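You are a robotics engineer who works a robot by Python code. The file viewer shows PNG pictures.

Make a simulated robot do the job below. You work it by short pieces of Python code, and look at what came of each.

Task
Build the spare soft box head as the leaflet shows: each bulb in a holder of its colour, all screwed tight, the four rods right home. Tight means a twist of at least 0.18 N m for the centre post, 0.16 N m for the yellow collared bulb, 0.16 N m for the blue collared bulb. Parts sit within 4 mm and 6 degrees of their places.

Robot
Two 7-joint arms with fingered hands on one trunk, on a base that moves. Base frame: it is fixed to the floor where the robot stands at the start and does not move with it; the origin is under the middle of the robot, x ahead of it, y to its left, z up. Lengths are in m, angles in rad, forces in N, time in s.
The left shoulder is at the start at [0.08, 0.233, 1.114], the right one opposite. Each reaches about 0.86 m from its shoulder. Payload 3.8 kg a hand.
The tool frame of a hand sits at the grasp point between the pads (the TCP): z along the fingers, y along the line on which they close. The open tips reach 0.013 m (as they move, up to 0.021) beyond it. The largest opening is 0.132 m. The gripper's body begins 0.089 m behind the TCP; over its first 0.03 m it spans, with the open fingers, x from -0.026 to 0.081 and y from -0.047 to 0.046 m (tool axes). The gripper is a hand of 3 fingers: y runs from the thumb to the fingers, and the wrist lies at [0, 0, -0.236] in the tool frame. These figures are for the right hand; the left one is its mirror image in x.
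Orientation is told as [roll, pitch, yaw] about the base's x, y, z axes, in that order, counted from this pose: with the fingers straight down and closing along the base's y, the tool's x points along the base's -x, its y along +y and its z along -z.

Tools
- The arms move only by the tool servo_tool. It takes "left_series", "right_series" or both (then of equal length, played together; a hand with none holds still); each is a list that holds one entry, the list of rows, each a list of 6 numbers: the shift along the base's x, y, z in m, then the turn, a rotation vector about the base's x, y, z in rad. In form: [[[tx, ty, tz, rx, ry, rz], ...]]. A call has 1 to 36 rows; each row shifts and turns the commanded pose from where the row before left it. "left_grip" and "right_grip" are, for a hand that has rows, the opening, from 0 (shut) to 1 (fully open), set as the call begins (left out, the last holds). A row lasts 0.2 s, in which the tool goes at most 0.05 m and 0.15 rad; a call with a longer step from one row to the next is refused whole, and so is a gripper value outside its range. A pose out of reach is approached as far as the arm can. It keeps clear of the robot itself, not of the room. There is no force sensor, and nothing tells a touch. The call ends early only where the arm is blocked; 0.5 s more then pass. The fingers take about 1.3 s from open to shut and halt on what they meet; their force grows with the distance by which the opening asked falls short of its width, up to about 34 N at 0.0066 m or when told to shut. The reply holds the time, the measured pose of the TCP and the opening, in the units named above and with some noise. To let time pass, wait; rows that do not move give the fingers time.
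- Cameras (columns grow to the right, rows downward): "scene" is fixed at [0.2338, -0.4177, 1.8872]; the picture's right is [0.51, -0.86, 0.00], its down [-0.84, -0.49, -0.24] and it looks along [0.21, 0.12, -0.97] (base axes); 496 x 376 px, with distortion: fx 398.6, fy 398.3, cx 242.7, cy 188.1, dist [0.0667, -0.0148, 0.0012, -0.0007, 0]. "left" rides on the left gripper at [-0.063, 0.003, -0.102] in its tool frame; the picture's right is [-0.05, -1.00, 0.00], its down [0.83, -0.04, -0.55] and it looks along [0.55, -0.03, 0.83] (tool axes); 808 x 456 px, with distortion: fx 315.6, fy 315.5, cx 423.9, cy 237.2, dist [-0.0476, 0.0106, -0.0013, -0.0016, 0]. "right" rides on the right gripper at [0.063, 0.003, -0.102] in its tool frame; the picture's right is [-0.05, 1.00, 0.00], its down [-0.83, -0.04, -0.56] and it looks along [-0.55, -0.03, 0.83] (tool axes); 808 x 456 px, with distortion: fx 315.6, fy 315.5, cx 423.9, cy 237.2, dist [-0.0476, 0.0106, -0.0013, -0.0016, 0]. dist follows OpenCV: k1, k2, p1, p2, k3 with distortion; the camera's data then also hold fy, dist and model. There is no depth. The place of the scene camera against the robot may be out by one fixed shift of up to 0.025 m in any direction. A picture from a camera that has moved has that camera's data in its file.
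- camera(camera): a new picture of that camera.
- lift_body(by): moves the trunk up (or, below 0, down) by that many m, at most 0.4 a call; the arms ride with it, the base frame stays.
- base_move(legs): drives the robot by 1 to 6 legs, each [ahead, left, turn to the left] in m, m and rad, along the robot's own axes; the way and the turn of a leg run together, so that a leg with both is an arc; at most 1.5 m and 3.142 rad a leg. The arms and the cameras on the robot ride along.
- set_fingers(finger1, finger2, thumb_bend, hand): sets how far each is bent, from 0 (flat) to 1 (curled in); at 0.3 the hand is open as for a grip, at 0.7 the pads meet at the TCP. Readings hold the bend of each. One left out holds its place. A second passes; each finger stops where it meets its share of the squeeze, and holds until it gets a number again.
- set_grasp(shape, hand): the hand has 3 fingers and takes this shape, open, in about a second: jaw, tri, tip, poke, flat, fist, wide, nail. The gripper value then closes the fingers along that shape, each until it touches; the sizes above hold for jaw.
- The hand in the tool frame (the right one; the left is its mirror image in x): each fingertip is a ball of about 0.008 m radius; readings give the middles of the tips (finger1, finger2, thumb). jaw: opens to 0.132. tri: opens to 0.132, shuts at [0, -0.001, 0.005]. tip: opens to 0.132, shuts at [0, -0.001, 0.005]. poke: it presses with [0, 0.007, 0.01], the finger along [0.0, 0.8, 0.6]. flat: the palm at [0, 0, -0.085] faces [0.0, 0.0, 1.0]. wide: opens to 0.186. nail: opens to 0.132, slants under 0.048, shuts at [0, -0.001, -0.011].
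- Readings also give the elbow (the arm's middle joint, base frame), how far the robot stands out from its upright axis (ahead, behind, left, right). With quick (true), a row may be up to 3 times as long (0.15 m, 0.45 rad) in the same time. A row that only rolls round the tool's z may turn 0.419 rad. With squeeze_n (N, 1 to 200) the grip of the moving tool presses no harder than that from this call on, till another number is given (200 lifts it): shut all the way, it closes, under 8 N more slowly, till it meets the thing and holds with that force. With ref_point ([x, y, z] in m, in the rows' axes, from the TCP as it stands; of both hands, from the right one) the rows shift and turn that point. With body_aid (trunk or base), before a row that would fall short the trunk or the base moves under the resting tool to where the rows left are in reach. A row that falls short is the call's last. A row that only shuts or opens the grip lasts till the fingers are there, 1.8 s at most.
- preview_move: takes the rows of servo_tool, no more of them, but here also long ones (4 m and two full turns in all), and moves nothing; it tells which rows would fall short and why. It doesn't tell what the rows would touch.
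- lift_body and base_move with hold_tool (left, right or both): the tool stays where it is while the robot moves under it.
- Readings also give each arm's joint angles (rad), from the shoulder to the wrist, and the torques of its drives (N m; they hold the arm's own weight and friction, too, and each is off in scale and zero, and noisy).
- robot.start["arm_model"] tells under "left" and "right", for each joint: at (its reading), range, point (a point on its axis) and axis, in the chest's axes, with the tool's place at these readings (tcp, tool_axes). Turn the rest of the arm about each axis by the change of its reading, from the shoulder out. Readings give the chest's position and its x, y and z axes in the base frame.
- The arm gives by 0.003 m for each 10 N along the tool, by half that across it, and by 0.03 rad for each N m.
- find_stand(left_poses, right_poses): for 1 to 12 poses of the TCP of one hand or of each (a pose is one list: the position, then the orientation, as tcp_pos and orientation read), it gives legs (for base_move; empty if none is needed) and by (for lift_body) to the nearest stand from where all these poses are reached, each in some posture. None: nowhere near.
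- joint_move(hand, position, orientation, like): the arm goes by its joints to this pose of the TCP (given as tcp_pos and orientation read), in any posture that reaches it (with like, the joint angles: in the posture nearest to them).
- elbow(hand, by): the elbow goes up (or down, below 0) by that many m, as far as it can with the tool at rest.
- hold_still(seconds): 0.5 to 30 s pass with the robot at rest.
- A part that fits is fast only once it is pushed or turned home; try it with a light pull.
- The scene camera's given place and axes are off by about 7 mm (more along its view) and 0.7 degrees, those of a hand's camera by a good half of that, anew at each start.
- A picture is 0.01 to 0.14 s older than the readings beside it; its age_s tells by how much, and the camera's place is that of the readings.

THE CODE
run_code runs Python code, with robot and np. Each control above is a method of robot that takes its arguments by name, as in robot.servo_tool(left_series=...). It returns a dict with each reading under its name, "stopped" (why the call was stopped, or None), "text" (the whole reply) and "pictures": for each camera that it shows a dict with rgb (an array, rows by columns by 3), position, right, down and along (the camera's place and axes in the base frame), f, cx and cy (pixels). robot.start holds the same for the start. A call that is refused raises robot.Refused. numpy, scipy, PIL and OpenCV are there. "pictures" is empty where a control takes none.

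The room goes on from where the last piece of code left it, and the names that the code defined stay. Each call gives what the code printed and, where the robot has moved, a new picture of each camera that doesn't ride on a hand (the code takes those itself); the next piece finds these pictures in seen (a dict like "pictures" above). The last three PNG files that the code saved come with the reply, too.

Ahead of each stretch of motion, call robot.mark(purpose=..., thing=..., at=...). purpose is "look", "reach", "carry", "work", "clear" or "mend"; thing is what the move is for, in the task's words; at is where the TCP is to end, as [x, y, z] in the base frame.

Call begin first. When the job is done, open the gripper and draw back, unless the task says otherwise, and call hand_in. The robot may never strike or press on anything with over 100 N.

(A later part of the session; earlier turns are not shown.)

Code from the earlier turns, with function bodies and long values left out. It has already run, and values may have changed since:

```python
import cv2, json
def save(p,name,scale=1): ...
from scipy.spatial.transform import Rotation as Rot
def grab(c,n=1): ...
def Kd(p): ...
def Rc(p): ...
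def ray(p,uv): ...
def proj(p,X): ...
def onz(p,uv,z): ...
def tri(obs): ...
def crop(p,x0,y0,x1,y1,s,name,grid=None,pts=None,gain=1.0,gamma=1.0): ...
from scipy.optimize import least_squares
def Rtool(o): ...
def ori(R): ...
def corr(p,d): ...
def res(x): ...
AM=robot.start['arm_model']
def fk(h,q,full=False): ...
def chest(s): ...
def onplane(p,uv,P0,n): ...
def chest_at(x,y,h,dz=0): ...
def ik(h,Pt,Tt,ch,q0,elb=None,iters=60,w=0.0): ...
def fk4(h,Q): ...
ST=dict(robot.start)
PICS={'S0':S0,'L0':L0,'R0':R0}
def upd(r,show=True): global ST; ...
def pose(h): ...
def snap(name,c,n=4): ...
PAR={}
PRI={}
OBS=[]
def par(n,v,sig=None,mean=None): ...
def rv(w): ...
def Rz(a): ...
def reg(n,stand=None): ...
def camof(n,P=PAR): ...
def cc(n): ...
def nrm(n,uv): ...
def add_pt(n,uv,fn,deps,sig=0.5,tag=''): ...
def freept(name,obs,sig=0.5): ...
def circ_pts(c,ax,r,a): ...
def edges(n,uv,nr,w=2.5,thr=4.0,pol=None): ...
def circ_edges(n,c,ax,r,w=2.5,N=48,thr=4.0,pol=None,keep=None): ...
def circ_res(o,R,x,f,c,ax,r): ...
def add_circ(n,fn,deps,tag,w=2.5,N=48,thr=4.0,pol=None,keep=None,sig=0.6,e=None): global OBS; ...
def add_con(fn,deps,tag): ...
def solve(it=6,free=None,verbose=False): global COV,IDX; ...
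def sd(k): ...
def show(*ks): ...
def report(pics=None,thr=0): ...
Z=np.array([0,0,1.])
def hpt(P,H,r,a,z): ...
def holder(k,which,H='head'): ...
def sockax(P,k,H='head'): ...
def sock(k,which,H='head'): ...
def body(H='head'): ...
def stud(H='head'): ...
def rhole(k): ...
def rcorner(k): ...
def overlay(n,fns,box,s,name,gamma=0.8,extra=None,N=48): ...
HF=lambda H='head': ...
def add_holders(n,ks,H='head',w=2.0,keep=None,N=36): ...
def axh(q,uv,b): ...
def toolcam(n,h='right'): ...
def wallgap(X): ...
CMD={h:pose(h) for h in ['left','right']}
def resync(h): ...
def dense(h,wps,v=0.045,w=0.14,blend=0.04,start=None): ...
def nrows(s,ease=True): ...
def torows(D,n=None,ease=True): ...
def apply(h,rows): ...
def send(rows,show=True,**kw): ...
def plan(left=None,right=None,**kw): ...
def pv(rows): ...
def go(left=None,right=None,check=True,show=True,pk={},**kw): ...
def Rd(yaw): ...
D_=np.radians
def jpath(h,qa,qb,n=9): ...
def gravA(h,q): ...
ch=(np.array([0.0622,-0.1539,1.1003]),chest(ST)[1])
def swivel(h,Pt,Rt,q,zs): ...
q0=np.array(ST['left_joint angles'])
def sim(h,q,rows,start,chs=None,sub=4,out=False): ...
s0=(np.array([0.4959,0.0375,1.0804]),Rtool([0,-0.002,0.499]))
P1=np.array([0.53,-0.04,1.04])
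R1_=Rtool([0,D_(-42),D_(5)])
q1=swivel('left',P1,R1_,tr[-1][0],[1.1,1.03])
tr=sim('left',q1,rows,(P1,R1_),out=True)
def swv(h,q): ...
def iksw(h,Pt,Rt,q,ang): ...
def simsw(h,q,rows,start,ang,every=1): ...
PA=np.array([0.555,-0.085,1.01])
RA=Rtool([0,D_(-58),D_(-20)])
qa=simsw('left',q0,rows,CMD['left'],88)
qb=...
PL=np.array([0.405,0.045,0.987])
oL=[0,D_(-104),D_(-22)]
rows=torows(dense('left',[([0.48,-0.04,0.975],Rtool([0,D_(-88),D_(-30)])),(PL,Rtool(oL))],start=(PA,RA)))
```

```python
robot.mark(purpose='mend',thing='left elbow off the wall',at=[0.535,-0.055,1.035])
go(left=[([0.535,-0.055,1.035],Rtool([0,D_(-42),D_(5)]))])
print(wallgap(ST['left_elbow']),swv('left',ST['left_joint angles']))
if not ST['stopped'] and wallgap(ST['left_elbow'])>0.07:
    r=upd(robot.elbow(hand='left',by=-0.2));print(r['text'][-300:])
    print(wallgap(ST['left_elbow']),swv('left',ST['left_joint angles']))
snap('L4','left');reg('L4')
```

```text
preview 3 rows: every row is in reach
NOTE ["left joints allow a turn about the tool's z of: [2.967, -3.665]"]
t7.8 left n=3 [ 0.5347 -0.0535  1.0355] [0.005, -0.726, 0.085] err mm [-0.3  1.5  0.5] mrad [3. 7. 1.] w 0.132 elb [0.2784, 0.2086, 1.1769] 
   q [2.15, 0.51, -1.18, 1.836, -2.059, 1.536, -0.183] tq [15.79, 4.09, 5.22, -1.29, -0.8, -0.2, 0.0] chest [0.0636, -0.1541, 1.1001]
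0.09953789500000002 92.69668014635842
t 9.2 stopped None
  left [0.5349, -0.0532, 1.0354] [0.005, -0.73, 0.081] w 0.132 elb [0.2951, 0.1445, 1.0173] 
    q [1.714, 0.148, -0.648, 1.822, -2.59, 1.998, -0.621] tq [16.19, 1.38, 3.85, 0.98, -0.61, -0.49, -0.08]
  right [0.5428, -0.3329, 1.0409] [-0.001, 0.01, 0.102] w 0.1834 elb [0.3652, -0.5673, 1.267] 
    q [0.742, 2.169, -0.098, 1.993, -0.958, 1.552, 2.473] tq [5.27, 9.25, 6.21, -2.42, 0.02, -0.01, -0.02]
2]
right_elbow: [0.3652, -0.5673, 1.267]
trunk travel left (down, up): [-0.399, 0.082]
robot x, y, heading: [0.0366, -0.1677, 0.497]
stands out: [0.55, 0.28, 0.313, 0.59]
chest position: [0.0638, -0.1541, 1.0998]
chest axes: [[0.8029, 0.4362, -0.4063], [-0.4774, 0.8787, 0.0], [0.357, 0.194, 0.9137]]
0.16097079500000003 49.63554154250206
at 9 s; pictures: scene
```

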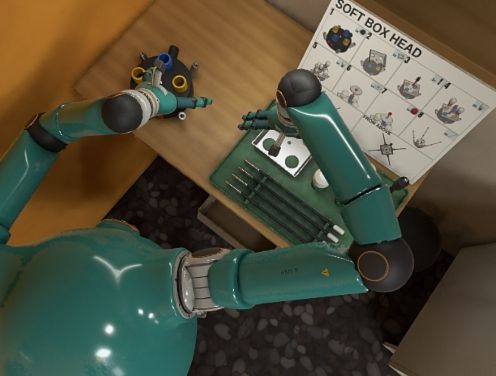

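```python
q0=np.array(ST['left_joint angles']);resync('left')
wp=[([0.525,-0.085,0.985],Rtool([0,D_(-62),D_(-14)]))]
rows=plan(left=wp)['left']
for a in [50,70,90]: simsw('left',q0,rows,CMD['left'],a,every=9)
robot.mark(purpose='clear',thing='soft box head',at=PL.tolist())
go(left=wp)
print(wallgap(ST['left_elbow']),swv('left',ST['left_joint angles']))
snap('L5','left');reg('L5');save(PICS['L5'],'b.png',2)
```

```text
[ 0.534 -0.057  1.029] [ 1.68  0.17 -0.67  1.88 -2.61  1.95 -0.63] sw 50 [0.289 0.154 1.01 ] gap 0.152 e 0.0
   [ 0.525 -0.085  0.985] [ 1.4   0.3  -0.82  2.13 -2.83  1.5  -0.77] sw 50 [0.235 0.199 0.932] gap 0.114 e 0.0
   [ 0.534 -0.057  1.029] [ 1.86  0.37 -0.9   1.89 -2.35  1.76 -0.39] sw 70 [0.288 0.199 1.08 ] gap 0.108 e 0.0
   [ 0.525 -0.085  0.985] [ 1.63  0.48 -1.04  2.14 -2.72  1.39 -0.46] sw 70 [0.25  0.243 1.011] gap 0.069 e 0.0
   [ 0.534 -0.057  1.029] [ 2.09  0.52 -1.16  1.89 -2.15  1.53 -0.2 ] sw 90 [0.277 0.218 1.161] gap 0.09 e 0.0
   [ 0.525 -0.085  0.985] [ 1.9   0.6  -1.31  2.14 -2.66  1.25 -0.16] sw 90 [0.258 0.257 1.101] gap 0.054 e 0.0
preview 5 rows: every row is in reach
NOTE ["left joints allow a turn about the tool's z of: [4.014, -3.84]"]
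t10.5 left n=5 [ 0.5238 -0.0866  0.9848] [0.001, -1.082, -0.239] err mm [-1.2 -1.6 -0.2] mrad [ 0. -0.  6.] w 0.132 elb [0.2488, 0.2249, 0.9782] 
   q [1.531, 0.41, -0.948, 2.14, -2.766, 1.452, -0.578] tq [13.55, 1.47, 5.12, 0.07, -0.67, -0.49, -0.12] chest [0.0638, -0.1541, 1.0997]
0.08718669500000004 61.92116129282628
at 11 s; pictures: scene, b.png
```

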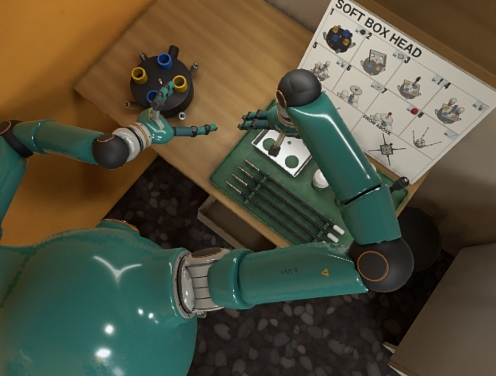

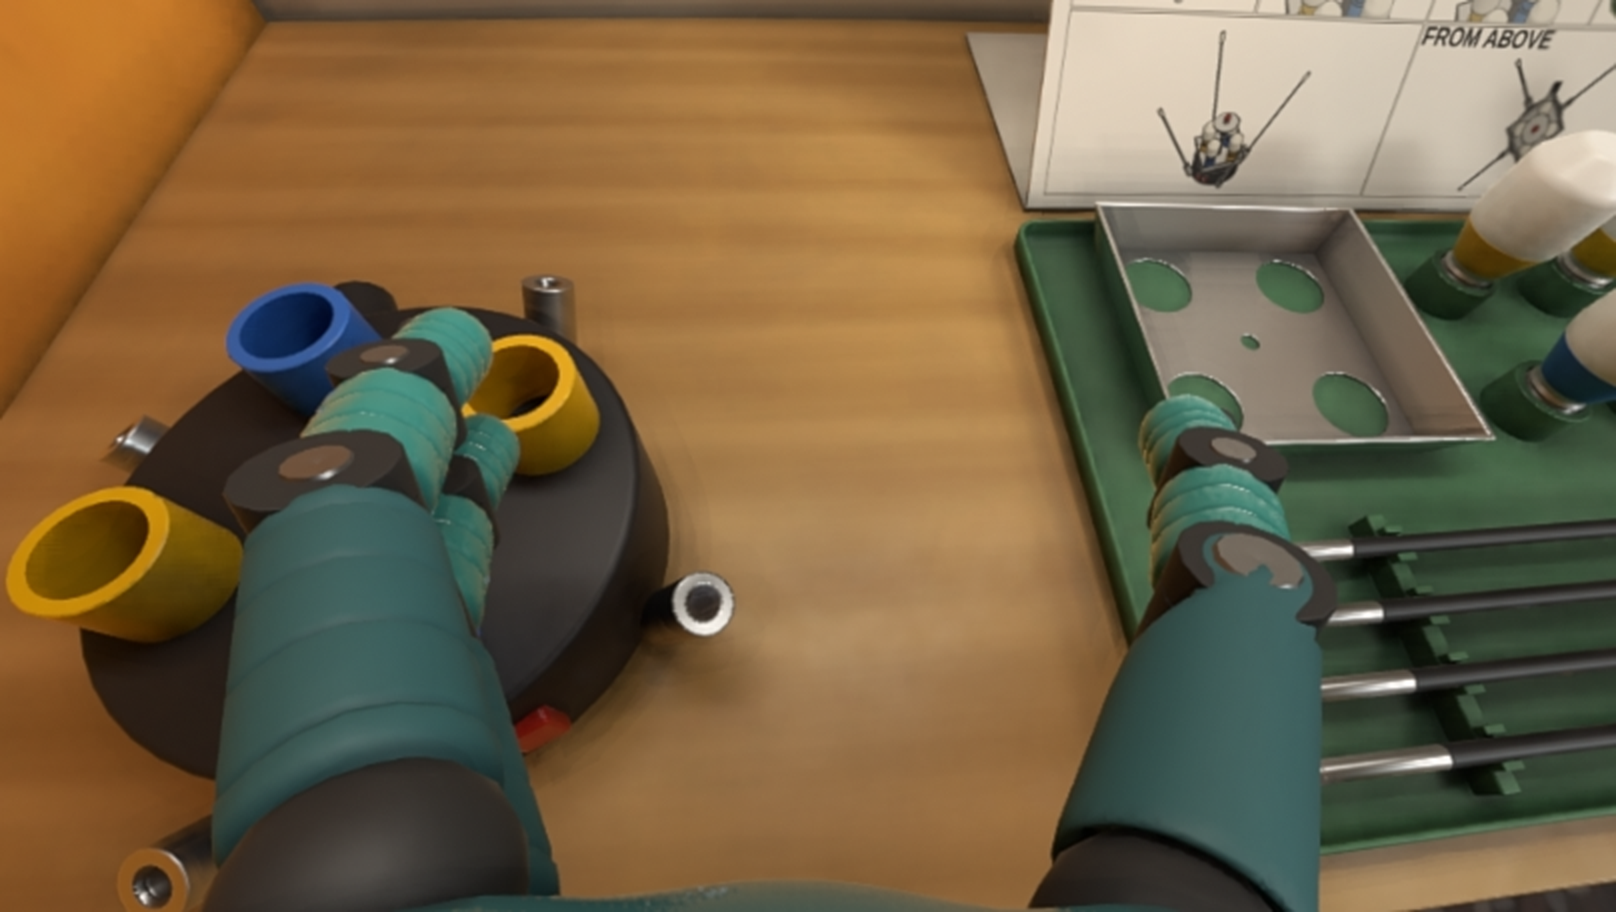

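```python
q0=np.array(ST['left_joint angles'])
for a in [50,40,30]:
    qb,e=iksw('left',*pose('left'),q0,a);print(a,qb.round(2),round(swv('left',qb)),(ch[0]+ch[1]@fk('left',qb,True)[2][3]).round(3))
for wp in [[([0.485,-0.065,0.955],Rtool([0,D_(-85),D_(-28)]))],[([0.50,-0.075,0.975],Rtool([0,D_(-95),D_(-20)]))]]:
    rows=plan(left=wp)['left']
    for a in [40,55,70]: simsw('left',q0,rows,CMD['left'],a,every=2);print()
```

```text
50 [ 1.4   0.29 -0.82  2.13 -2.83  1.51 -0.76] 50 [0.236 0.197 0.932]
40 [ 1.36  0.25 -0.78  2.13 -2.86  1.53 -0.83] 46 [0.231 0.185 0.917]
30 [ 1.35  0.25 -0.78  2.13 -2.86  1.53 -0.83] 46 [0.231 0.185 0.917]
   [ 0.52  -0.082  0.981] [ 1.33  0.32 -0.82  2.17 -2.86  1.43 -0.8 ] sw 48 [0.22  0.206 0.916] gap 0.11 e 0.0
   [ 0.5   -0.073  0.966] [ 0.8   0.02 -0.5   2.23 -2.86  1.18 -1.54] sw 12 [0.109 0.102 0.798] gap 0.227 e 0.05
   [ 0.485 -0.065  0.955] [ 0.82  0.37 -0.67  2.25 -2.86  0.78 -1.27] sw 33 [0.082 0.204 0.814] gap 0.129 e 0.0

   [ 0.52  -0.082  0.981] [ 1.4   0.39 -0.88  2.17 -2.83  1.4  -0.7 ] sw 55 [0.226 0.224 0.939] gap 0.091 e 0.0
   [ 0.5   -0.073  0.966] [ 0.8   0.03 -0.5   2.23 -2.86  1.18 -1.53] sw 12 [0.11  0.103 0.798] gap 0.226 e 0.05
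   [ 0.485 -0.065  0.955] [ 0.82  0.37 -0.67  2.25 -2.86  0.78 -1.27] sw 33 [0.082 0.204 0.814] gap 0.129 e 0.0

   [ 0.52  -0.082  0.981] [ 1.58  0.52 -1.06  2.18 -2.78  1.32 -0.46] sw 70 [0.239 0.254 1.001] gap 0.059 e 0.0
   [ 0.5   -0.073  0.966] [ 0.8   0.03 -0.5   2.24 -2.86  1.18 -1.52] sw 12 [0.11  0.105 0.798] gap 0.224 e 0.05
   [ 0.485 -0.065  0.955] [ 0.82  0.37 -0.67  2.25 -2.86  0.78 -1.27] sw 33 [0.082 0.204 0.814] gap 0.129 e 0.0

   [ 0.522 -0.084  0.984] [ 1.4   0.36 -0.88  2.16 -2.86  1.43 -0.7 ] sw 54 [0.229 0.217 0.937] gap 0.098 e 0.0
   [ 0.512 -0.08   0.98 ] [ 0.74 -0.13 -0.42  2.19 -2.86  1.16 -1.71] sw 1 [0.107 0.051 0.796] gap 0.278 e 0.251
   [ 0.502 -0.076  0.976] [ 0.48 -0.24 -0.47  2.18 -2.86  0.81 -1.97] sw -11 [ 0.044 -0.005  0.785] gap 0.342 e 0.001
   [ 0.5   -0.075  0.975] [ 0.52 -0.11 -0.52  2.17 -2.86  0.68 -1.86] sw -3 [0.04  0.034 0.776] gap 0.303 e 0.0

   [ 0.522 -0.084  0.984] [ 1.41  0.37 -0.89  2.16 -2.86  1.42 -0.68] sw 55 [0.23  0.219 0.941] gap 0.095 e 0.0
   [ 0.512 -0.08   0.98 ] [ 0.75 -0.13 -0.42  2.19 -2.86  1.16 -1.71] sw 1 [0.107 0.053 0.796] gap 0.276 e 0.251
   [ 0.502 -0.076  0.976] [ 0.49 -0.24 -0.47  2.18 -2.86  0.81 -1.97] sw -11 [ 0.044 -0.005  0.785] gap 0.341 e 0.001
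   [ 0.5   -0.075  0.975] [ 0.52 -0.11 -0.52  2.17 -2.86  0.68 -1.86] sw -3 [0.04  0.035 0.776] gap 0.303 e 0.001

   [ 0.522 -0.084  0.984] [ 1.59  0.5  -1.06  2.17 -2.8   1.35 -0.45] sw 70 [0.243 0.249 1.002] gap 0.064 e 0.0
   [ 0.512 -0.08   0.98 ] [ 0.75 -0.13 -0.42  2.19 -2.86  1.16 -1.7 ] sw 2 [0.108 0.054 0.796] gap 0.275 e 0.251
   [ 0.502 -0.076  0.976] [ 0.49 -0.24 -0.47  2.18 -2.86  0.81 -1.97] sw -11 [ 0.044 -0.005  0.785] gap 0.341 e 0.001
   [ 0.5   -0.075  0.975] [ 0.52 -0.11 -0.52  2.17 -2.86  0.68 -1.86] sw -3 [0.04  0.035 0.776] gap 0.303 e 0.001
at 11 s; pictures: none, as the robot has not moved
```

```python
def sim(h,q,rows,start,chs=None,sub=2,out=False,k=0.0,pw=3,every=1):
    c,R=chs or ch;q=np.array(q,float);P_,R_=start;lim0=np.array(AM[h]['range']);lim=lim0+np.array([.005,-.005]);tr=[]
    mid=lim0.mean(1);half=(lim0[:,1]-lim0[:,0])/2
    for i,r in enumerate(rows):
        for _k in range(sub):
            P_=P_+r[:3]/sub;R_=rv(np.array(r[3:])/sub)@R_
            for it in range(3):
                p,T,pts,axs=fk(h,q,True)
                e=np.r_[R.T@(P_-c)-p,Rot.from_matrix(R.T@R_@T.T).as_rotvec()*0.3]
                J=np.vstack([np.cross(axs,p-pts).T,axs.T*0.3]);fr=np.ones(7,bool);dq=np.zeros(7)
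                u=(q-mid)/half;z=-k*np.sign(u)*np.abs(u)**pw*(it==0)
                for _ in range(4):
                    Jf=J[:,fr];dq[fr]=z[fr]+Jf.T@np.linalg.solve(Jf@Jf.T+1e-5*np.eye(6),e-J[:,~fr]@dq[~fr]-Jf@z[fr])
                    bad=((q+dq<lim[:,0])|(q+dq>lim[:,1]))&fr
                    if not bad.any(): break
                    dq[bad]=np.clip(q+dq,lim[:,0],lim[:,1])[bad]-q[bad];fr&=~bad
                q=q+dq
        p,T,pts,axs=fk(h,q,True);el=c+R@pts[3];tr.append((q.copy(),el,np.linalg.norm(c+R@p-P_)))
        if out and (i%every==0 or i==len(rows)-1): print('  ',q.round(2),el.round(3),'sw',round(swv(h,q)),'gap',round(wallgap(el),3),'err',round(tr[-1][2],4))
    return tr
MV=[('right',[1.044,2.121,0.175,1.995,-0.707,2.002,2.377],[0.735,2.168,-0.096,1.995,-0.96,1.55,2.475],6),
('left',[2.14,0.7,-1.107,1.895,-1.911,1.592,-0.25],[2.15,0.51,-1.18,1.836,-2.059,1.536,-0.183],3),
('left',[1.714,0.148,-0.648,1.822,-2.59,1.998,-0.621],[1.531,0.41,-0.948,2.14,-2.766,1.452,-0.578],5)]
def fkw(h,q): p,T=fk(h,q);return ch[0]+ch[1]@p,ch[1]@T
for h,qa,qb,n in MV:
    rows=torows(dense(h,[fkw(h,qb)],start=fkw(h,qa)),n);print(h,'real',round(swv(h,qb),1),'start',round(swv(h,qa),1),'minnorm',round(swv(h,sim(h,qa,rows,fkw(h,qa))[-1][0]),1))
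    for pw in [1,3,7]: print('   pw',pw,[round(swv(h,sim(h,qa,rows,fkw(h,qa),k=k,pw=pw)[-1][0]),1) for k in (0.03,0.1,0.3,1)])
```

```text
right real 107.9 start 85.8 minnorm 91.8
   pw 1 [np.float64(91.9), np.float64(109.8), np.float64(134.6), np.float64(136.4)]
   pw 3 [np.float64(91.9), np.float64(106.1), np.float64(119.6), np.float64(121.6)]
   pw 7 [np.float64(91.8), np.float64(101.4), np.float64(114.2), np.float64(115.8)]
left real 92.7 start 90.4 minnorm 92.8
   pw 1 [np.float64(93.9), np.float64(96.1), np.float64(99.9), np.float64(102.8)]
   pw 3 [np.float64(94.2), np.float64(96.8), np.float64(102.0), np.float64(106.6)]
   pw 7 [np.float64(93.5), np.float64(94.9), np.float64(98.3), np.float64(104.9)]
left real 61.9 start 49.6 minnorm 51.7
   pw 1 [np.float64(59.5), np.float64(72.5), np.float64(84.7), np.float64(81.7)]
   pw 3 [np.float64(58.1), np.float64(70.3), np.float64(88.9), np.float64(94.4)]
   pw 7 [np.float64(56.1), np.float64(64.8), np.float64(80.8), np.float64(100.6)]
at 11 s; pictures: none, as the robot has not moved
```

```python
import time
qlow,_=iksw('left',*pose('left'),q0,47)
rng=np.random.default_rng(1);out=[];t0=time.time()
while time.time()-t0<40:
    Pm=np.array([rng.uniform(.43,.52),rng.uniform(-.13,-.03),rng.uniform(.92,1.0)]);pm=rng.uniform(-105,-65);ym=rng.uniform(-55,-10);yf=rng.uniform(-30,-15)
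    if Pm[0]>0.46 and Pm[2]<0.955: continue
    wp=[(Pm,Rtool([0,D_(pm),D_(ym)])),(PL,Rtool([0,D_(-104),D_(yf)]))]
    rows=torows(dense('left',wp));sc=[]
    for qs in [qlow]:
        for k in [0.02,0.08]:
            tr=sim('left',qs,rows,CMD['left'],k=k);sc.append(min(wallgap(t[1]) for t in tr)-10*max(t[2] for t in tr))
    out.append((min(sc),Pm.round(3),round(pm),round(ym),round(yf),np.round(sc,3)))
out.sort(key=lambda x:-x[0]);print(len(out))
for o in out[:8]: print(o)
o=out[0];wp=[(o[1],Rtool([0,D_(o[2]),D_(o[3])])),(PL,Rtool([0,D_(-104),D_(o[4])]))]
for qs in [qlow,q0]: sim('left',qs,torows(dense('left',wp)),CMD['left'],k=0.05,out=True);print()
```

```text
228
(np.float64(0.08142022504934106), array([ 0.494, -0.11 ,  0.996]), -85, -35, -26, array([0.081, 0.084]))
(np.float64(0.07351424373680043), array([ 0.51 , -0.098,  0.98 ]), -71, -28, -19, array([0.084, 0.074]))
(np.float64(0.07245558830668379), array([ 0.514, -0.128,  0.989]), -67, -31, -15, array([0.086, 0.072]))
(np.float64(0.07163329493172682), array([ 0.463, -0.117,  0.957]), -66, -28, -21, array([0.083, 0.072]))
(np.float64(0.06893088662132288), array([ 0.507, -0.042,  0.964]), -76, -24, -18, array([0.077, 0.069]))
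(np.float64(0.06559004215525854), array([ 0.478, -0.124,  0.968]), -95, -45, -16, array([0.066, 0.066]))
(np.float64(0.061404220043175174), array([ 0.455, -0.075,  0.965]), -85, -36, -21, array([0.061, 0.066]))
(np.float64(0.05781974155150273), array([ 0.483, -0.046,  0.978]), -90, -35, -24, array([0.058, 0.063]))
   [ 1.35  0.31 -0.81  2.16 -2.84  1.43 -0.81] [0.224 0.203 0.919] sw 48 gap 0.112 err 0.0
   [ 1.3   0.39 -0.84  2.2  -2.86  1.25 -0.8 ] [0.206 0.225 0.913] sw 51 gap 0.092 err 0.0
   [ 1.15  0.35 -0.76  2.22 -2.85  1.1  -1.  ] [0.174 0.212 0.872] sw 42 gap 0.11 err 0.0
   [ 1.09  0.41 -0.76  2.22 -2.81  0.88 -1.06] [0.153 0.227 0.865] sw 43 gap 0.097 err 0.0
   [ 0.99  0.47 -0.74  2.26 -2.83  0.73 -1.11] [0.118 0.24  0.851] sw 43 gap 0.089 err 0.0
   [ 0.85  0.54 -0.68  2.33 -2.85  0.6  -1.14] [0.067 0.253 0.837] sw 42 gap 0.083 err 0.0
   [ 0.7   0.61 -0.6   2.37 -2.85  0.44 -1.18] [0.015 0.261 0.83 ] sw 42 gap 0.081 err 0.0
   [ 0.56  0.68 -0.52  2.38 -2.82  0.26 -1.22] [-0.034  0.266  0.831] sw 44 gap 0.083 err 0.0
   [ 0.5   0.71 -0.48  2.37 -2.78  0.17 -1.26] [-0.057  0.267  0.833] sw 46 gap 0.085 err 0.0

   [ 1.51  0.45 -0.96  2.16 -2.79  1.36 -0.58] [0.237 0.239 0.973] sw 63 gap 0.075 err 0.0
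   [ 1.44  0.51 -0.98  2.21 -2.85  1.19 -0.6 ] [0.218 0.255 0.96 ] sw 63 gap 0.062 err 0.0
   [ 1.16  0.36 -0.76  2.22 -2.86  1.09 -0.99] [0.175 0.214 0.875] sw 43 gap 0.107 err 0.0
   [ 1.1   0.42 -0.77  2.22 -2.82  0.88 -1.05] [0.154 0.23  0.868] sw 44 gap 0.095 err 0.0
   [ 1.    0.48 -0.75  2.26 -2.84  0.72 -1.09] [0.119 0.242 0.853] sw 43 gap 0.087 err 0.0
   [ 0.85  0.55 -0.68  2.33 -2.85  0.6  -1.13] [0.068 0.254 0.838] sw 42 gap 0.082 err 0.0
   [ 0.7   0.62 -0.6   2.37 -2.85  0.44 -1.18] [0.016 0.262 0.831] sw 43 gap 0.081 err 0.0
   [ 0.56  0.68 -0.52  2.38 -2.82  0.26 -1.22] [-0.034  0.266  0.831] sw 44 gap 0.082 err 0.0
   [ 0.5   0.71 -0.48  2.37 -2.78  0.17 -1.26] [-0.057  0.267  0.833] sw 46 gap 0.085 err 0.0
at 11 s; pictures: none, as the robot has not moved
```

```python
robot.mark(purpose='clear',thing='soft box head',at=PL.tolist())
r=upd(robot.elbow(hand='left',by=-0.06),False);print(wallgap(ST['left_elbow']),swv('left',ST['left_joint angles']))
go(left=[([0.494,-0.105,0.99],Rtool([0,D_(-85),D_(-36)]))])
print(wallgap(ST['left_elbow']),swv('left',ST['left_joint angles']))
q0=np.array(ST['left_joint angles'])
oL=[0,D_(-104),D_(-25)]
rows=plan(left=[(PL,Rtool(oL))])['left']
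for k in [0.02,0.1]: sim('left',q0,rows,CMD['left'],k=k,out=True);print()
qlow,_=iksw('left',*pose('left'),q0,15)
for k in [0.02,0.1]: sim('left',qlow,rows,CMD['left'],k=k,out=True);print()
snap('L6','left');reg('L6');save(PICS['L6'],'b.png',2)
```

```text
0.12751119500000002 46.05566777912161
preview 5 rows: every row is in reach
NOTE ["left joints allow a turn about the tool's z of: [2.094, -2.094]"]
t12.8 left n=5 [ 0.4933 -0.1063  0.9891] [-0.067, -1.484, -0.564] err mm [-0.7 -1.3 -0.9] mrad [-5.  3. -2.] w 0.132 elb [0.1445, 0.2469, 0.8721] 
   q [1.093, 0.476, -0.808, 2.204, -2.805, 0.73, -1.04] tq [12.36, 0.8, 4.59, 2.97, -0.53, -0.64, -0.08] chest [0.0625, -0.1544, 1.1021]
0.07881739500000001 47.270470014855505
   [ 1.03  0.52 -0.78  2.25 -2.83  0.68 -1.05] [0.121 0.254 0.863] sw 47 gap 0.074 err 0.0
   [ 0.86  0.56 -0.69  2.32 -2.85  0.58 -1.12] [0.068 0.259 0.842] sw 44 gap 0.077 err 0.0
   [ 0.7   0.62 -0.6   2.36 -2.86  0.44 -1.18] [0.015 0.262 0.83 ] sw 43 gap 0.081 err 0.0
   [ 0.56  0.67 -0.52  2.38 -2.86  0.27 -1.2 ] [-0.035  0.263  0.829] sw 44 gap 0.086 err 0.0
   [ 0.49  0.69 -0.48  2.38 -2.84  0.19 -1.22] [-0.058  0.262  0.83 ] sw 45 gap 0.09 err 0.0

   [ 1.01  0.5  -0.76  2.25 -2.81  0.69 -1.09] [0.119 0.25  0.859] sw 45 gap 0.079 err 0.0
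   [ 0.85  0.56 -0.68  2.32 -2.84  0.58 -1.14] [0.067 0.256 0.84 ] sw 43 gap 0.079 err 0.0
   [ 0.69  0.6  -0.59  2.36 -2.83  0.45 -1.21] [0.014 0.258 0.828] sw 42 gap 0.085 err 0.0
   [ 0.54  0.65 -0.5   2.38 -2.78  0.28 -1.29] [-0.036  0.257  0.825] sw 42 gap 0.092 err 0.0
   [ 0.47  0.66 -0.46  2.38 -2.71  0.2  -1.37] [-0.059  0.255  0.825] sw 43 gap 0.097 err 0.0

   [ 0.76  0.13 -0.48  2.23 -2.56  0.91 -1.71] [0.089 0.131 0.793] sw 16 gap 0.201 err 0.0
   [ 0.65  0.21 -0.44  2.31 -2.5   0.79 -1.76] [0.046 0.149 0.784] sw 17 gap 0.189 err 0.0
   [ 0.54  0.31 -0.4   2.35 -2.41  0.63 -1.81] [0.001 0.169 0.783] sw 21 gap 0.175 err 0.0
   [ 0.45  0.43 -0.36  2.38 -2.29  0.43 -1.88] [-0.042  0.194  0.791] sw 27 gap 0.156 err 0.0
   [ 0.41  0.51 -0.35  2.38 -2.22  0.31 -1.92] [-0.063  0.211  0.8  ] sw 32 gap 0.142 err 0.0

   [ 0.77  0.14 -0.49  2.23 -2.57  0.9  -1.68] [0.09  0.136 0.795] sw 17 gap 0.195 err 0.0
   [ 0.66  0.24 -0.46  2.31 -2.52  0.77 -1.72] [0.047 0.157 0.787] sw 19 gap 0.18 err 0.0
   [ 0.55  0.34 -0.41  2.35 -2.44  0.61 -1.77] [0.002 0.177 0.785] sw 23 gap 0.167 err 0.0
   [ 0.46  0.46 -0.37  2.38 -2.32  0.41 -1.84] [-0.042  0.2    0.793] sw 29 gap 0.149 err 0.0
   [ 0.41  0.53 -0.36  2.38 -2.25  0.3  -1.89] [-0.063  0.215  0.802] sw 33 gap 0.137 err 0.0
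at 13 s; pictures: scene, b.png
```

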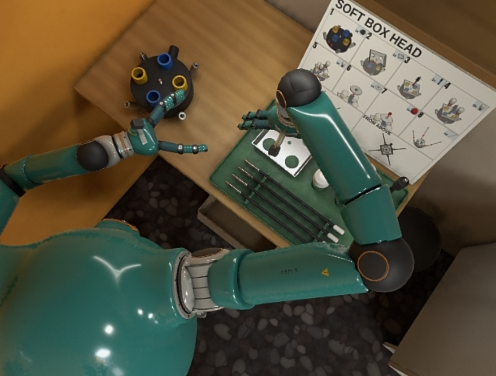

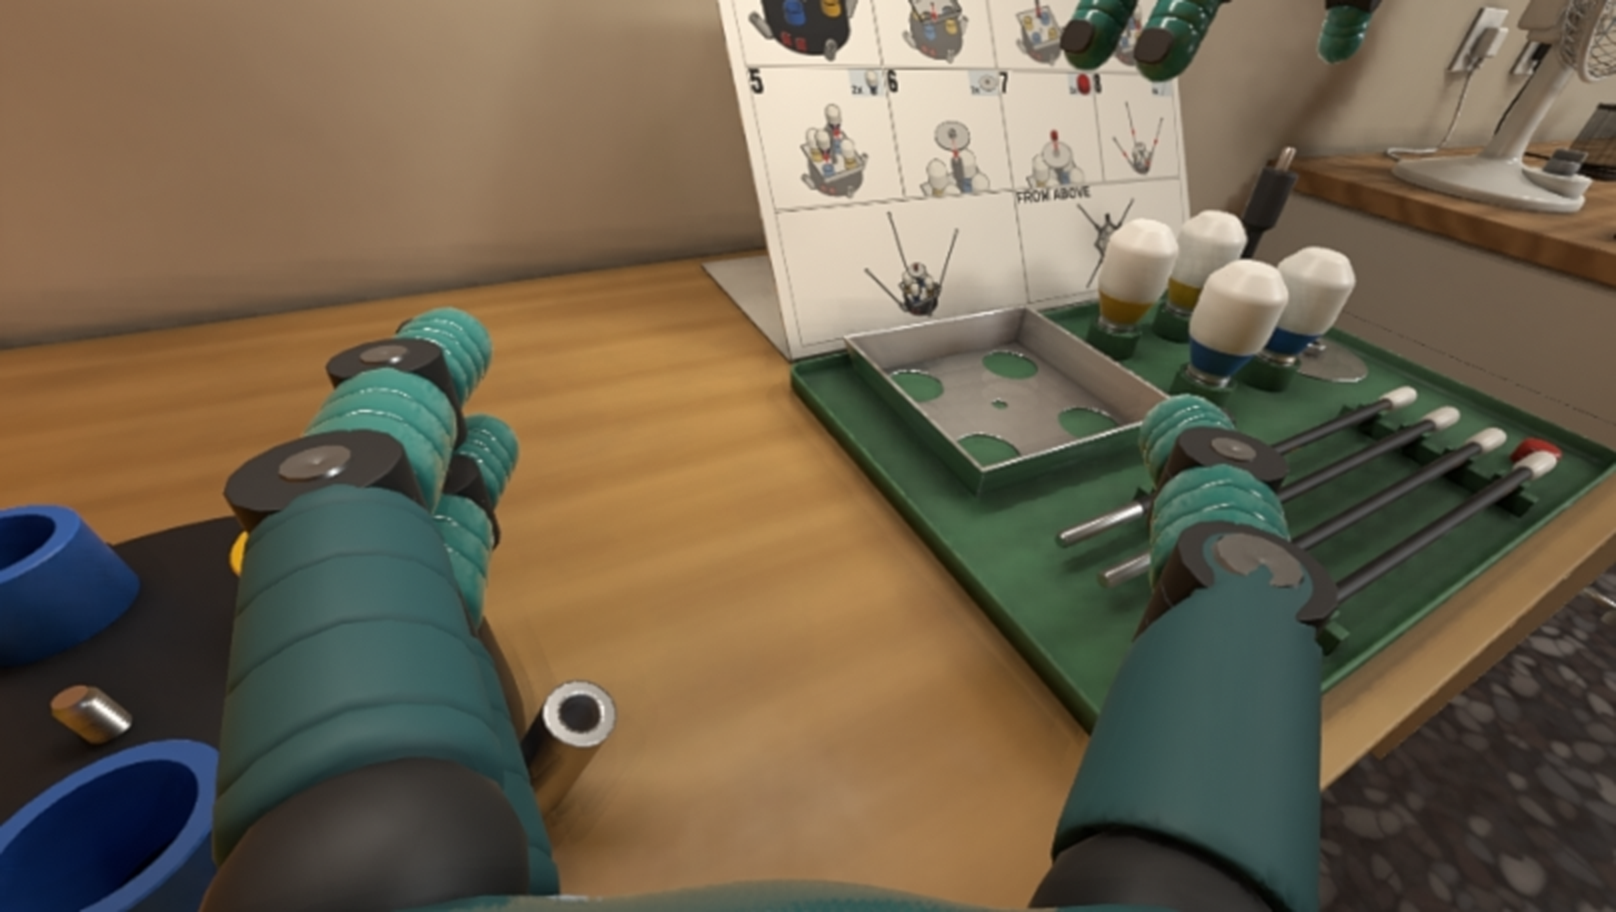

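```python
def polymask(polys):
    m=np.zeros((456,808),np.uint8)
    for p in polys: cv2.fillPoly(m,[np.array(p,np.int32)],1)
    return cv2.dilate(m,np.ones((7,7),np.uint8))>0
MASKL=polymask([[(100,456),(106,410),(112,330),(110,243),(150,212),(163,183),(200,160),(225,152),(247,170),(240,205),(260,220),(245,310),(280,445),(516,445),(528,420),(575,290),(570,212),(595,196),(645,230),(668,300),(662,456)]])
def notm(m): return lambda uv,X:~m[np.clip(uv[:,1].round().astype(int),0,455),np.clip(uv[:,0].round().astype(int),0,807)]
def teal(n):
    a=PICS[n]['rgb'].astype(float);r,g,b=a[...,0],a[...,1],a[...,2]
    m=(g>r*1.15)&(b>r*1.08)&(b>0.78*g)&(b<1.12*g)
    m=cv2.morphologyEx(m.astype(np.uint8),cv2.MORPH_OPEN,np.ones((5,5),np.uint8));return cv2.dilate(m,np.ones((9,9),np.uint8))>0
PAR['sk'][3]=0.005
for rep in range(3):
    w=[3.0,2.0,1.5][rep]
    for n in ['L2','L3','L4','L5']:
        kp=notm(MASKL);add_holders(n,[0,1,2,3],w=min(w,2.2),keep=kp)
        if n!='L5': add_circ(n,body(),['head','hd'],'body',w=w,N=60,pol=[1,.7,.3],keep=kp)
        add_circ(n,sock(2,0),['head','sk'],'so2',w=w,N=20,keep=kp)
    add_circ('L6',sock(2,0),['head','sk'],'so2',w=w+1,N=24,keep=notm(MASKL),pol=[-1,-1,-1])
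    add_holders('L6',[0,2],w=w+1,keep=notm(MASKL))
    add_circ('R2',sock(2,0),['head','sk'],'so2',w=w,N=24,pol=[-1,-1,-1])
    for n in ['L2','L3','L4','L5','L6','R2']:
        for k in range(4):
            if n[0]=='L' and k in (0,1): continue
            add_circ(n,rhole(k),['refl','rf','hd'],f'rh{k}',w=w,pol=[1,-0.3,0.6],N=30,keep=notm(MASKL) if n[0]=='L' else None)
        add_circ(n,lambda P:(hpt(P,'refl',0,0,P['rf'][0]),Z,P['rf'][2]),['refl','rf'],'rc',w=w,pol=[1,-0.3,0.6],N=12,keep=notm(MASKL) if n[0]=='L' else None)
    solve(6)
show('cal_scene','cal_left','cal_right','stand0','head','hd','sk','refl','rf',*[k for k in PAR if k.startswith('pic')]);report(['L2','L3','L4','L5','L6','R2'],thr=0.35)
overlay('L3',HF(),(280,40,520,290),5,'a.png');overlay('L6',HF()+[rhole(k) for k in range(4)],(0,140,600,456),2.5,'b.png');crop(PICS['L6'],520,60,720,220,7,'c.png',grid=10)
```

```text
cal_scene [-0.0071  0.002   0.0006 -0.0077 -0.0032  0.0044] +- [3.87 3.96 2.16 3.66 3.37 1.5 ]
cal_left [ 0.0008  0.001  -0.0027 -0.0052  0.0057  0.0044] +- [1.07 0.45 0.82 1.01 0.84 1.42]
cal_right [-0.0015 -0.0013 -0.0026  0.0023  0.     -0.0016] +- [1.17 0.91 0.83 1.7  1.65 1.51]
stand0 [-0.0001  0.0005  0.0004] +- [0.59 0.57 0.88]
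head [0.5728 0.0507 0.3161] +- [0.48 1.15 1.43]
hd [0.9313 0.0552 0.018  0.0135 0.9026 0.0821 0.9199 0.0031] +- [0.72 0.11 0.04 0.03 0.79 0.18 0.98 0.09]
sk [0.1079 0.8934 0.0099 0.0057] +- [0.21 0.74 0.06 0.13]
refl [ 0.6179 -0.326   0.6246] +- [0.55 1.11 1.59]
rf [0.8509 0.019  0.0048 0.8752 0.105 ] +- [0.74 0.05 0.1  0.84 0.35]
pic_L0 [ 0.     -0.      0.      0.0006 -0.     -0.0007] +- [0.36 0.35 0.3  1.02 0.89 0.88]
pic_R0 [ 0.0001 -0.0002  0.0003  0.0011  0.0003  0.0008] +- [0.37 0.37 0.37 0.95 0.94 0.98]
pic_L1 [ 0.0004 -0.001  -0.0007  0.0023  0.0001 -0.0006] +- [0.29 0.32 0.28 1.   0.95 0.83]
pic_R1 [ 0.0003  0.0003 -0.0001 -0.0009  0.0012 -0.0006] +- [0.35 0.36 0.34 0.93 0.91 0.86]
pic_R2 [-0.0004 -0.0002 -0.0002 -0.     -0.0015 -0.0003] +- [0.35 0.36 0.36 1.04 0.97 0.89]
pic_L2 [ 0.0001  0.0014 -0.0007 -0.0007  0.0002 -0.002 ] +- [0.25 0.27 0.22 0.88 0.65 0.62]
pic_L3 [-0.001   0.0008  0.0015 -0.0015  0.0003 -0.0031] +- [0.23 0.27 0.22 0.88 0.65 0.61]
pic_L4 [ 0.0002 -0.0002 -0.0004 -0.0006  0.0006  0.0039] +- [0.26 0.28 0.24 0.93 0.74 0.66]
pic_L5 [ 0.0004 -0.0007  0.0002 -0.0002 -0.0008  0.0022] +- [0.3  0.31 0.3  1.05 0.87 0.88]
pic_L6 [-0.0001 -0.0001  0.     -0.0002 -0.0001  0.0005] +- [0.34 0.36 0.37 1.06 1.1  1.16]
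L3 so2 16 0.43
L4 hi0 11 0.57
L4 ho0 11 0.89
L4 hi2 11 0.65
L4 ho2 10 0.93
L4 hi3 12 0.71
L4 ho3 14 0.97
L4 body 12 0.56
L4 so2 7 0.7
L5 hi0 6 0.62
L5 hi1 5 1.47
L5 hi3 4 1.51
L5 so2 6 1.17
L6 so2 4 0.5
R2 so2 24 0.41
L5 rh2 8 0.95
L5 rh3 6 0.93
L6 rh3 4 0.64
at 13 s; pictures: a.png, b.png, c.png
```

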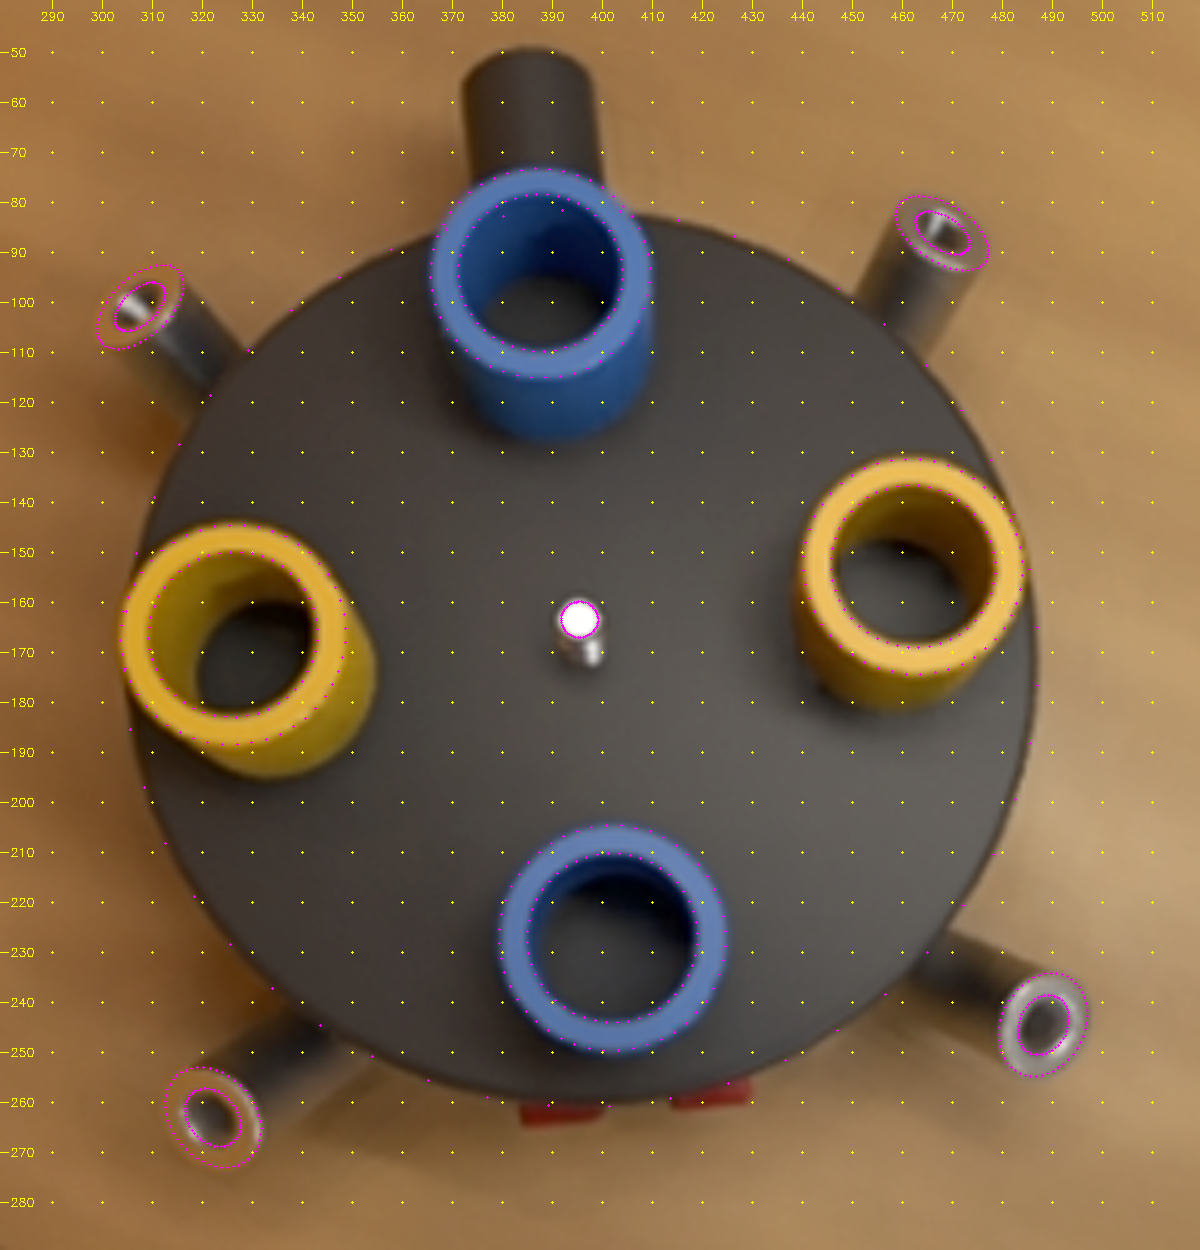

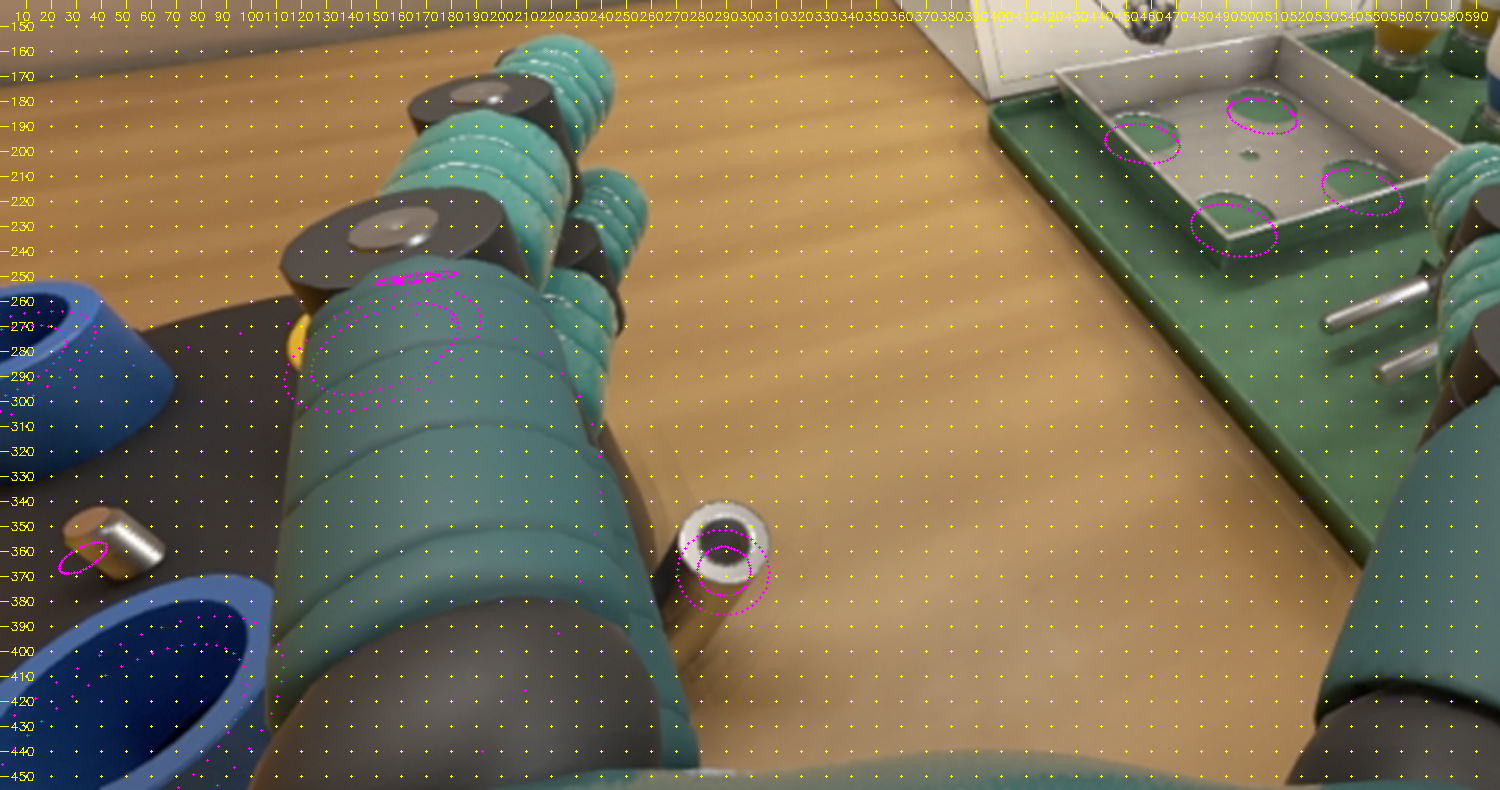

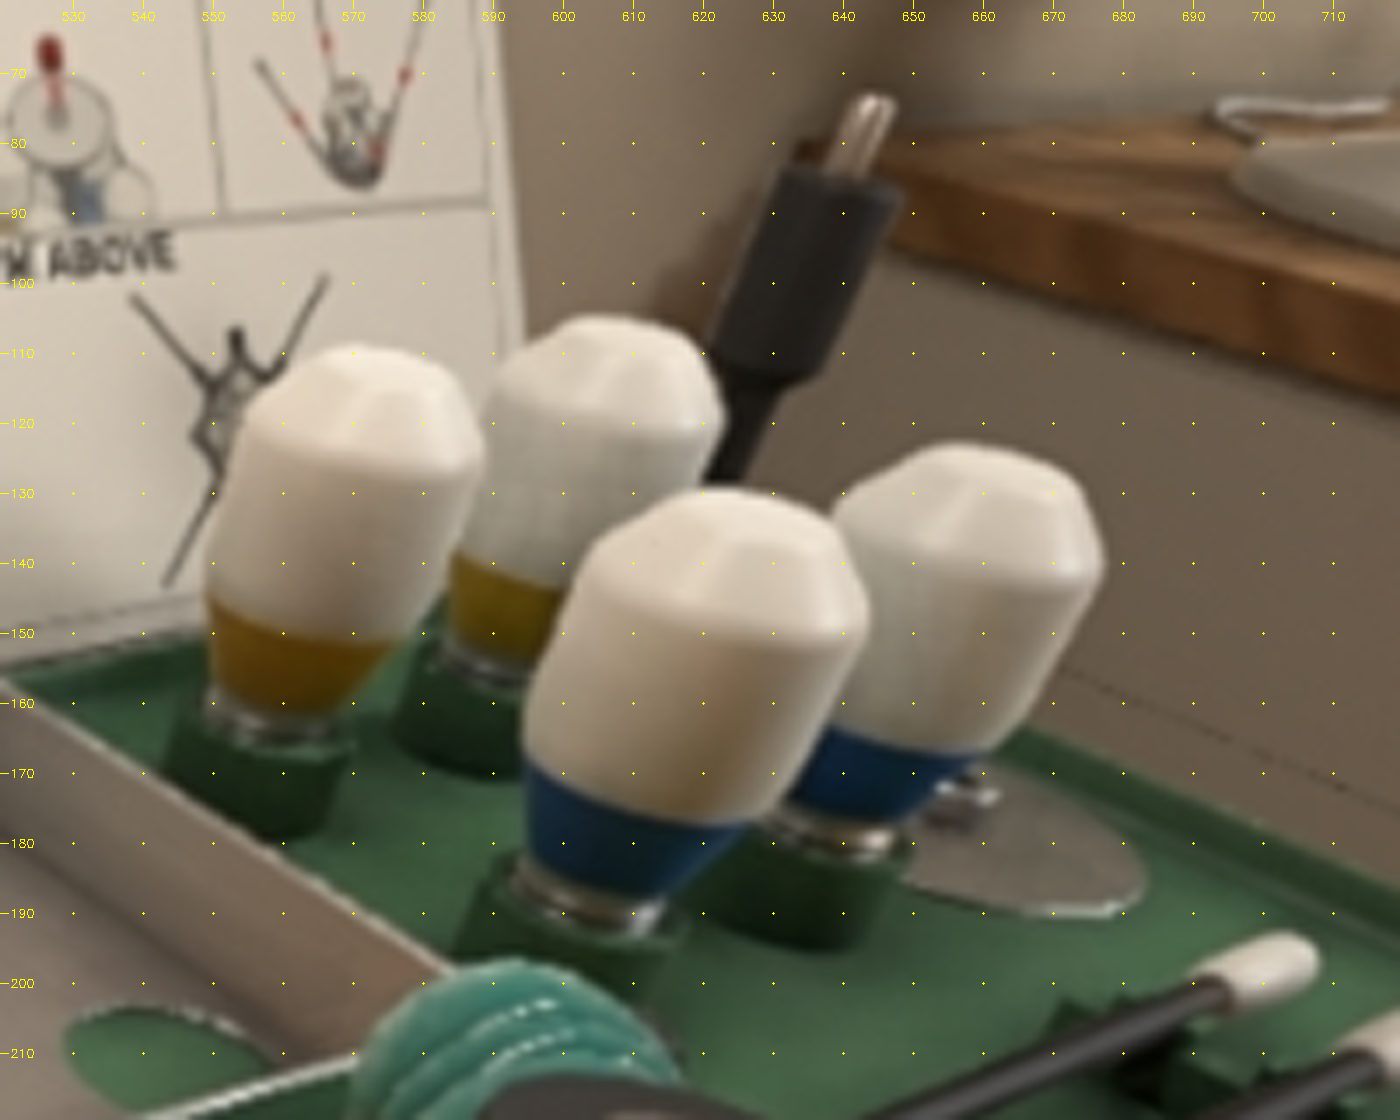

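```python
OBS=[o for o in OBS if o['pic'] not in('L4','L5','L6')]
for k in PAR:
    if k.startswith('pic_'): PRI[k]=(np.zeros(6),np.array([.001]*3+[.003]*3))
add_pt('L6',(289.3,356.5),lambda P:sock(2,0)(P)[0],['head','sk'],1,'sockNR')
add_pt('L6',(35.5,348.5),lambda P:stud()(P)[0],['head','hd'],1.5,'stud')
add_pt('L6',(499.3,201.6),lambda P:hpt(P,'refl',0,0,P['rf'][0]),['refl','rf'],1,'holeC')
add_pt('L6',(490.7,235.3),rcorner(1),['refl','rf'],1,'reflNL');add_pt('L6',(421.5,168.3),rcorner(0),['refl','rf'],1,'reflFL')
freept('posttop',dict(L6=(645,74)),1);freept('rodtipD',dict(L6=(530.7,269.7)),1);freept('rodtipC',dict(L6=(552.5,289.7)),1)
add_pt('L5',(351.3,301.8),lambda P:sock(2,0)(P)[0],['head','sk'],1,'sockNR')
add_pt('L5',(624.7,170.5),lambda P:hpt(P,'refl',0,0,P['rf'][0]),['refl','rf'],1,'holeC')
add_pt('L5',(273.5,141),lambda P:sock(3,0)(P)[0],['head','sk'],1,'sockFR')
add_pt('L5',(75.5,442),lambda P:sock(1,0)(P)[0],['head','sk'],1,'sockNL')
add_pt('L5',(747.5,219.7),rcorner(2),['refl','rf'],1,'reflNR');add_pt('L5',(547.5,101.3),rcorner(0),['refl','rf'],1,'reflFL')
solve(15)
for rep in range(3):
    w=[3.0,2.0,1.5][rep]
    for n in ['L2','L3','L4','L5']:
        kp=notm(MASKL);add_holders(n,[0,1,2,3],w=min(w,2.2),keep=kp)
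        if n!='L5': add_circ(n,body(),['head','hd'],'body',w=w,N=60,pol=[1,.7,.3],keep=kp)
        add_circ(n,sock(2,0),['head','sk'],'so2',w=w,N=20,keep=kp)
    add_circ('L6',sock(2,0),['head','sk'],'so2',w=w+1,N=24,keep=notm(MASKL),pol=[-1,-1,-1])
    add_holders('L6',[0,2],w=w+1,keep=notm(MASKL))
    for n in ['L2','L3','L4','L5','L6']:
        for k in range(2,4):
            add_circ(n,rhole(k),['refl','rf','hd'],f'rh{k}',w=w,pol=[1,-0.3,0.6],N=30,keep=notm(MASKL))
    solve(8)
show('cal_scene','cal_left','cal_right','stand0','head','hd','sk','refl','rf',*[k for k in PAR if k.startswith('pic')]);report(['L2','L3','L4','L5','L6','R2'],thr=0.35)
for n in PICS:
    if 'tcp' in PICS[n]:
        P0,R0_=PICS[n]['tcp'];p=PICS[n];print(n,(R0_.T@(p['position']-P0)).round(4),(R0_.T@p['along']).round(4),(R0_.T@p['right']).round(4),p['age_s'])
overlay('L4',HF()+[rhole(k) for k in range(4)],(0,0,808,456),2,'a.png');overlay('L6',HF()+[rhole(k) for k in range(4)],(0,140,600,456),2.5,'b.png');overlay('L5',HF()+[rhole(k) for k in range(4)],(0,0,808,456),2,'c.png')
```

```text
cal_scene [-0.0057  0.003   0.0002 -0.0067 -0.0031  0.0016] +- [3.99 4.05 3.42 3.66 3.41 1.93]
cal_left [ 0.0027  0.004  -0.0041 -0.0033  0.0054 -0.001 ] +- [1.31 0.71 1.21 1.28 1.24 1.95]
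cal_right [-0.0024 -0.0004 -0.004   0.001   0.0001 -0.0037] +- [1.61 1.31 1.37 2.33 2.27 2.22]
stand0 [0.0003 0.0002 0.0002] +- [0.77 0.77 1.32]
head [0.5718 0.0486 0.3192] +- [0.73 1.47 1.92]
hd [0.9342 0.0551 0.018  0.0135 0.9058 0.0819 0.9222 0.0031] +- [1.04 0.19 0.06 0.05 1.1  0.29 1.18 0.09]
sk [0.1077 0.8963 0.0097 0.0057] +- [0.37 1.1  0.05 0.13]
refl [ 0.618  -0.3271  0.6275] +- [0.96 1.58 2.05]
rf [0.8538 0.019  0.0048 0.8779 0.1047] +- [1.16 0.07 0.11 1.17 0.43]
pic_L0 [-0.     -0.0002  0.0005  0.0009  0.0011  0.0015] +- [0.78 0.75 0.63 1.83 1.69 1.56]
pic_R0 [ 0.0002 -0.0003  0.0011  0.0008  0.0001  0.0008] +- [0.86 0.85 0.78 2.04 2.06 1.96]
pic_L1 [ 0.0005 -0.001  -0.0004 -0.0003 -0.0001  0.0006] +- [0.63 0.68 0.6  1.93 1.92 1.46]
pic_R1 [ 0.      0.0005 -0.0007  0.0005  0.0014 -0.0012] +- [0.79 0.82 0.7  2.06 1.98 1.78]
pic_R2 [-0.0005 -0.0003 -0.0009 -0.0009 -0.0015 -0.001 ] +- [0.79 0.81 0.77 2.26 2.1  1.83]
pic_L2 [ 0.0004  0.0009 -0.0014 -0.0002  0.0003  0.    ] +- [0.51 0.54 0.44 1.6  1.26 1.23]
pic_L3 [-0.0009 -0.0004  0.0009 -0.0006  0.0006 -0.0007] +- [0.46 0.53 0.43 1.61 1.21 1.22]
pic_L4 [ 0.001   0.     -0.0002  0.001   0.001   0.0009] +- [0.45 0.51 0.44 1.6  1.22 1.22]
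pic_L5 [-0.0006  0.0005 -0.0001 -0.0016  0.0015 -0.0019] +- [0.49 0.55 0.53 1.48 1.41 1.22]
pic_L6 [-0.0001  0.0006  0.0003 -0.0005 -0.0024 -0.0009] +- [0.68 0.75 0.65 1.51 1.8  1.4 ]
R2 so2 24 0.72
L6 stud 2 0.74
L6 holeC 2 0.39
L6 reflFL 2 0.62
L6 posttop 2 0.81
L6 rodtipD 2 0.71
L6 rodtipC 2 0.53
L5 sockNR 2 0.62
L5 holeC 2 0.4
L5 sockFR 2 0.4
L5 sockNL 2 2.69
L5 reflNR 2 0.62
L5 reflFL 2 0.93
L2 so2 19 0.67
L3 so2 18 0.37
L5 ho0 35 0.54
L5 ho1 33 0.57
L5 so2 20 0.35
L6 ho0 15 0.77
L6 ho2 14 0.56
L1 [-0.0637  0.0036 -0.1015] [ 0.5557 -0.0283  0.831 ] [-5.060e-02 -9.987e-01 -2.000e-04] 0.091
R1 [ 0.0632  0.001  -0.1008] [-0.5543 -0.0294  0.8317] [-5.180e-02  9.987e-01  7.000e-04] 0.123
R2 [ 0.061   0.0049 -0.1003] [-0.5539 -0.0275  0.8321] [-0.053   0.9986 -0.0024] 0.122
L2 [-0.063   0.003  -0.0992] [ 0.554  -0.0254  0.8322] [-0.0518 -0.9986  0.0041] 0.123
L3 [-0.0634  0.0026 -0.1015] [ 0.5559 -0.0261  0.8309] [-0.0508 -0.9987  0.0025] 0.107
L4 [-0.0629  0.0029 -0.1005] [ 0.5559 -0.0275  0.8308] [-0.0522 -0.9986  0.0018] 0.096
L5 [-0.0631  0.0035 -0.1011] [ 0.553  -0.0273  0.8328] [-0.0522 -0.9986  0.002 ] 0.103
L6 [-0.0631  0.0027 -0.1022] [ 0.5547 -0.0271  0.8316] [-0.0531 -0.9986  0.0029] 0.121
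at 13 s; pictures: a.png, b.png, c.png
```

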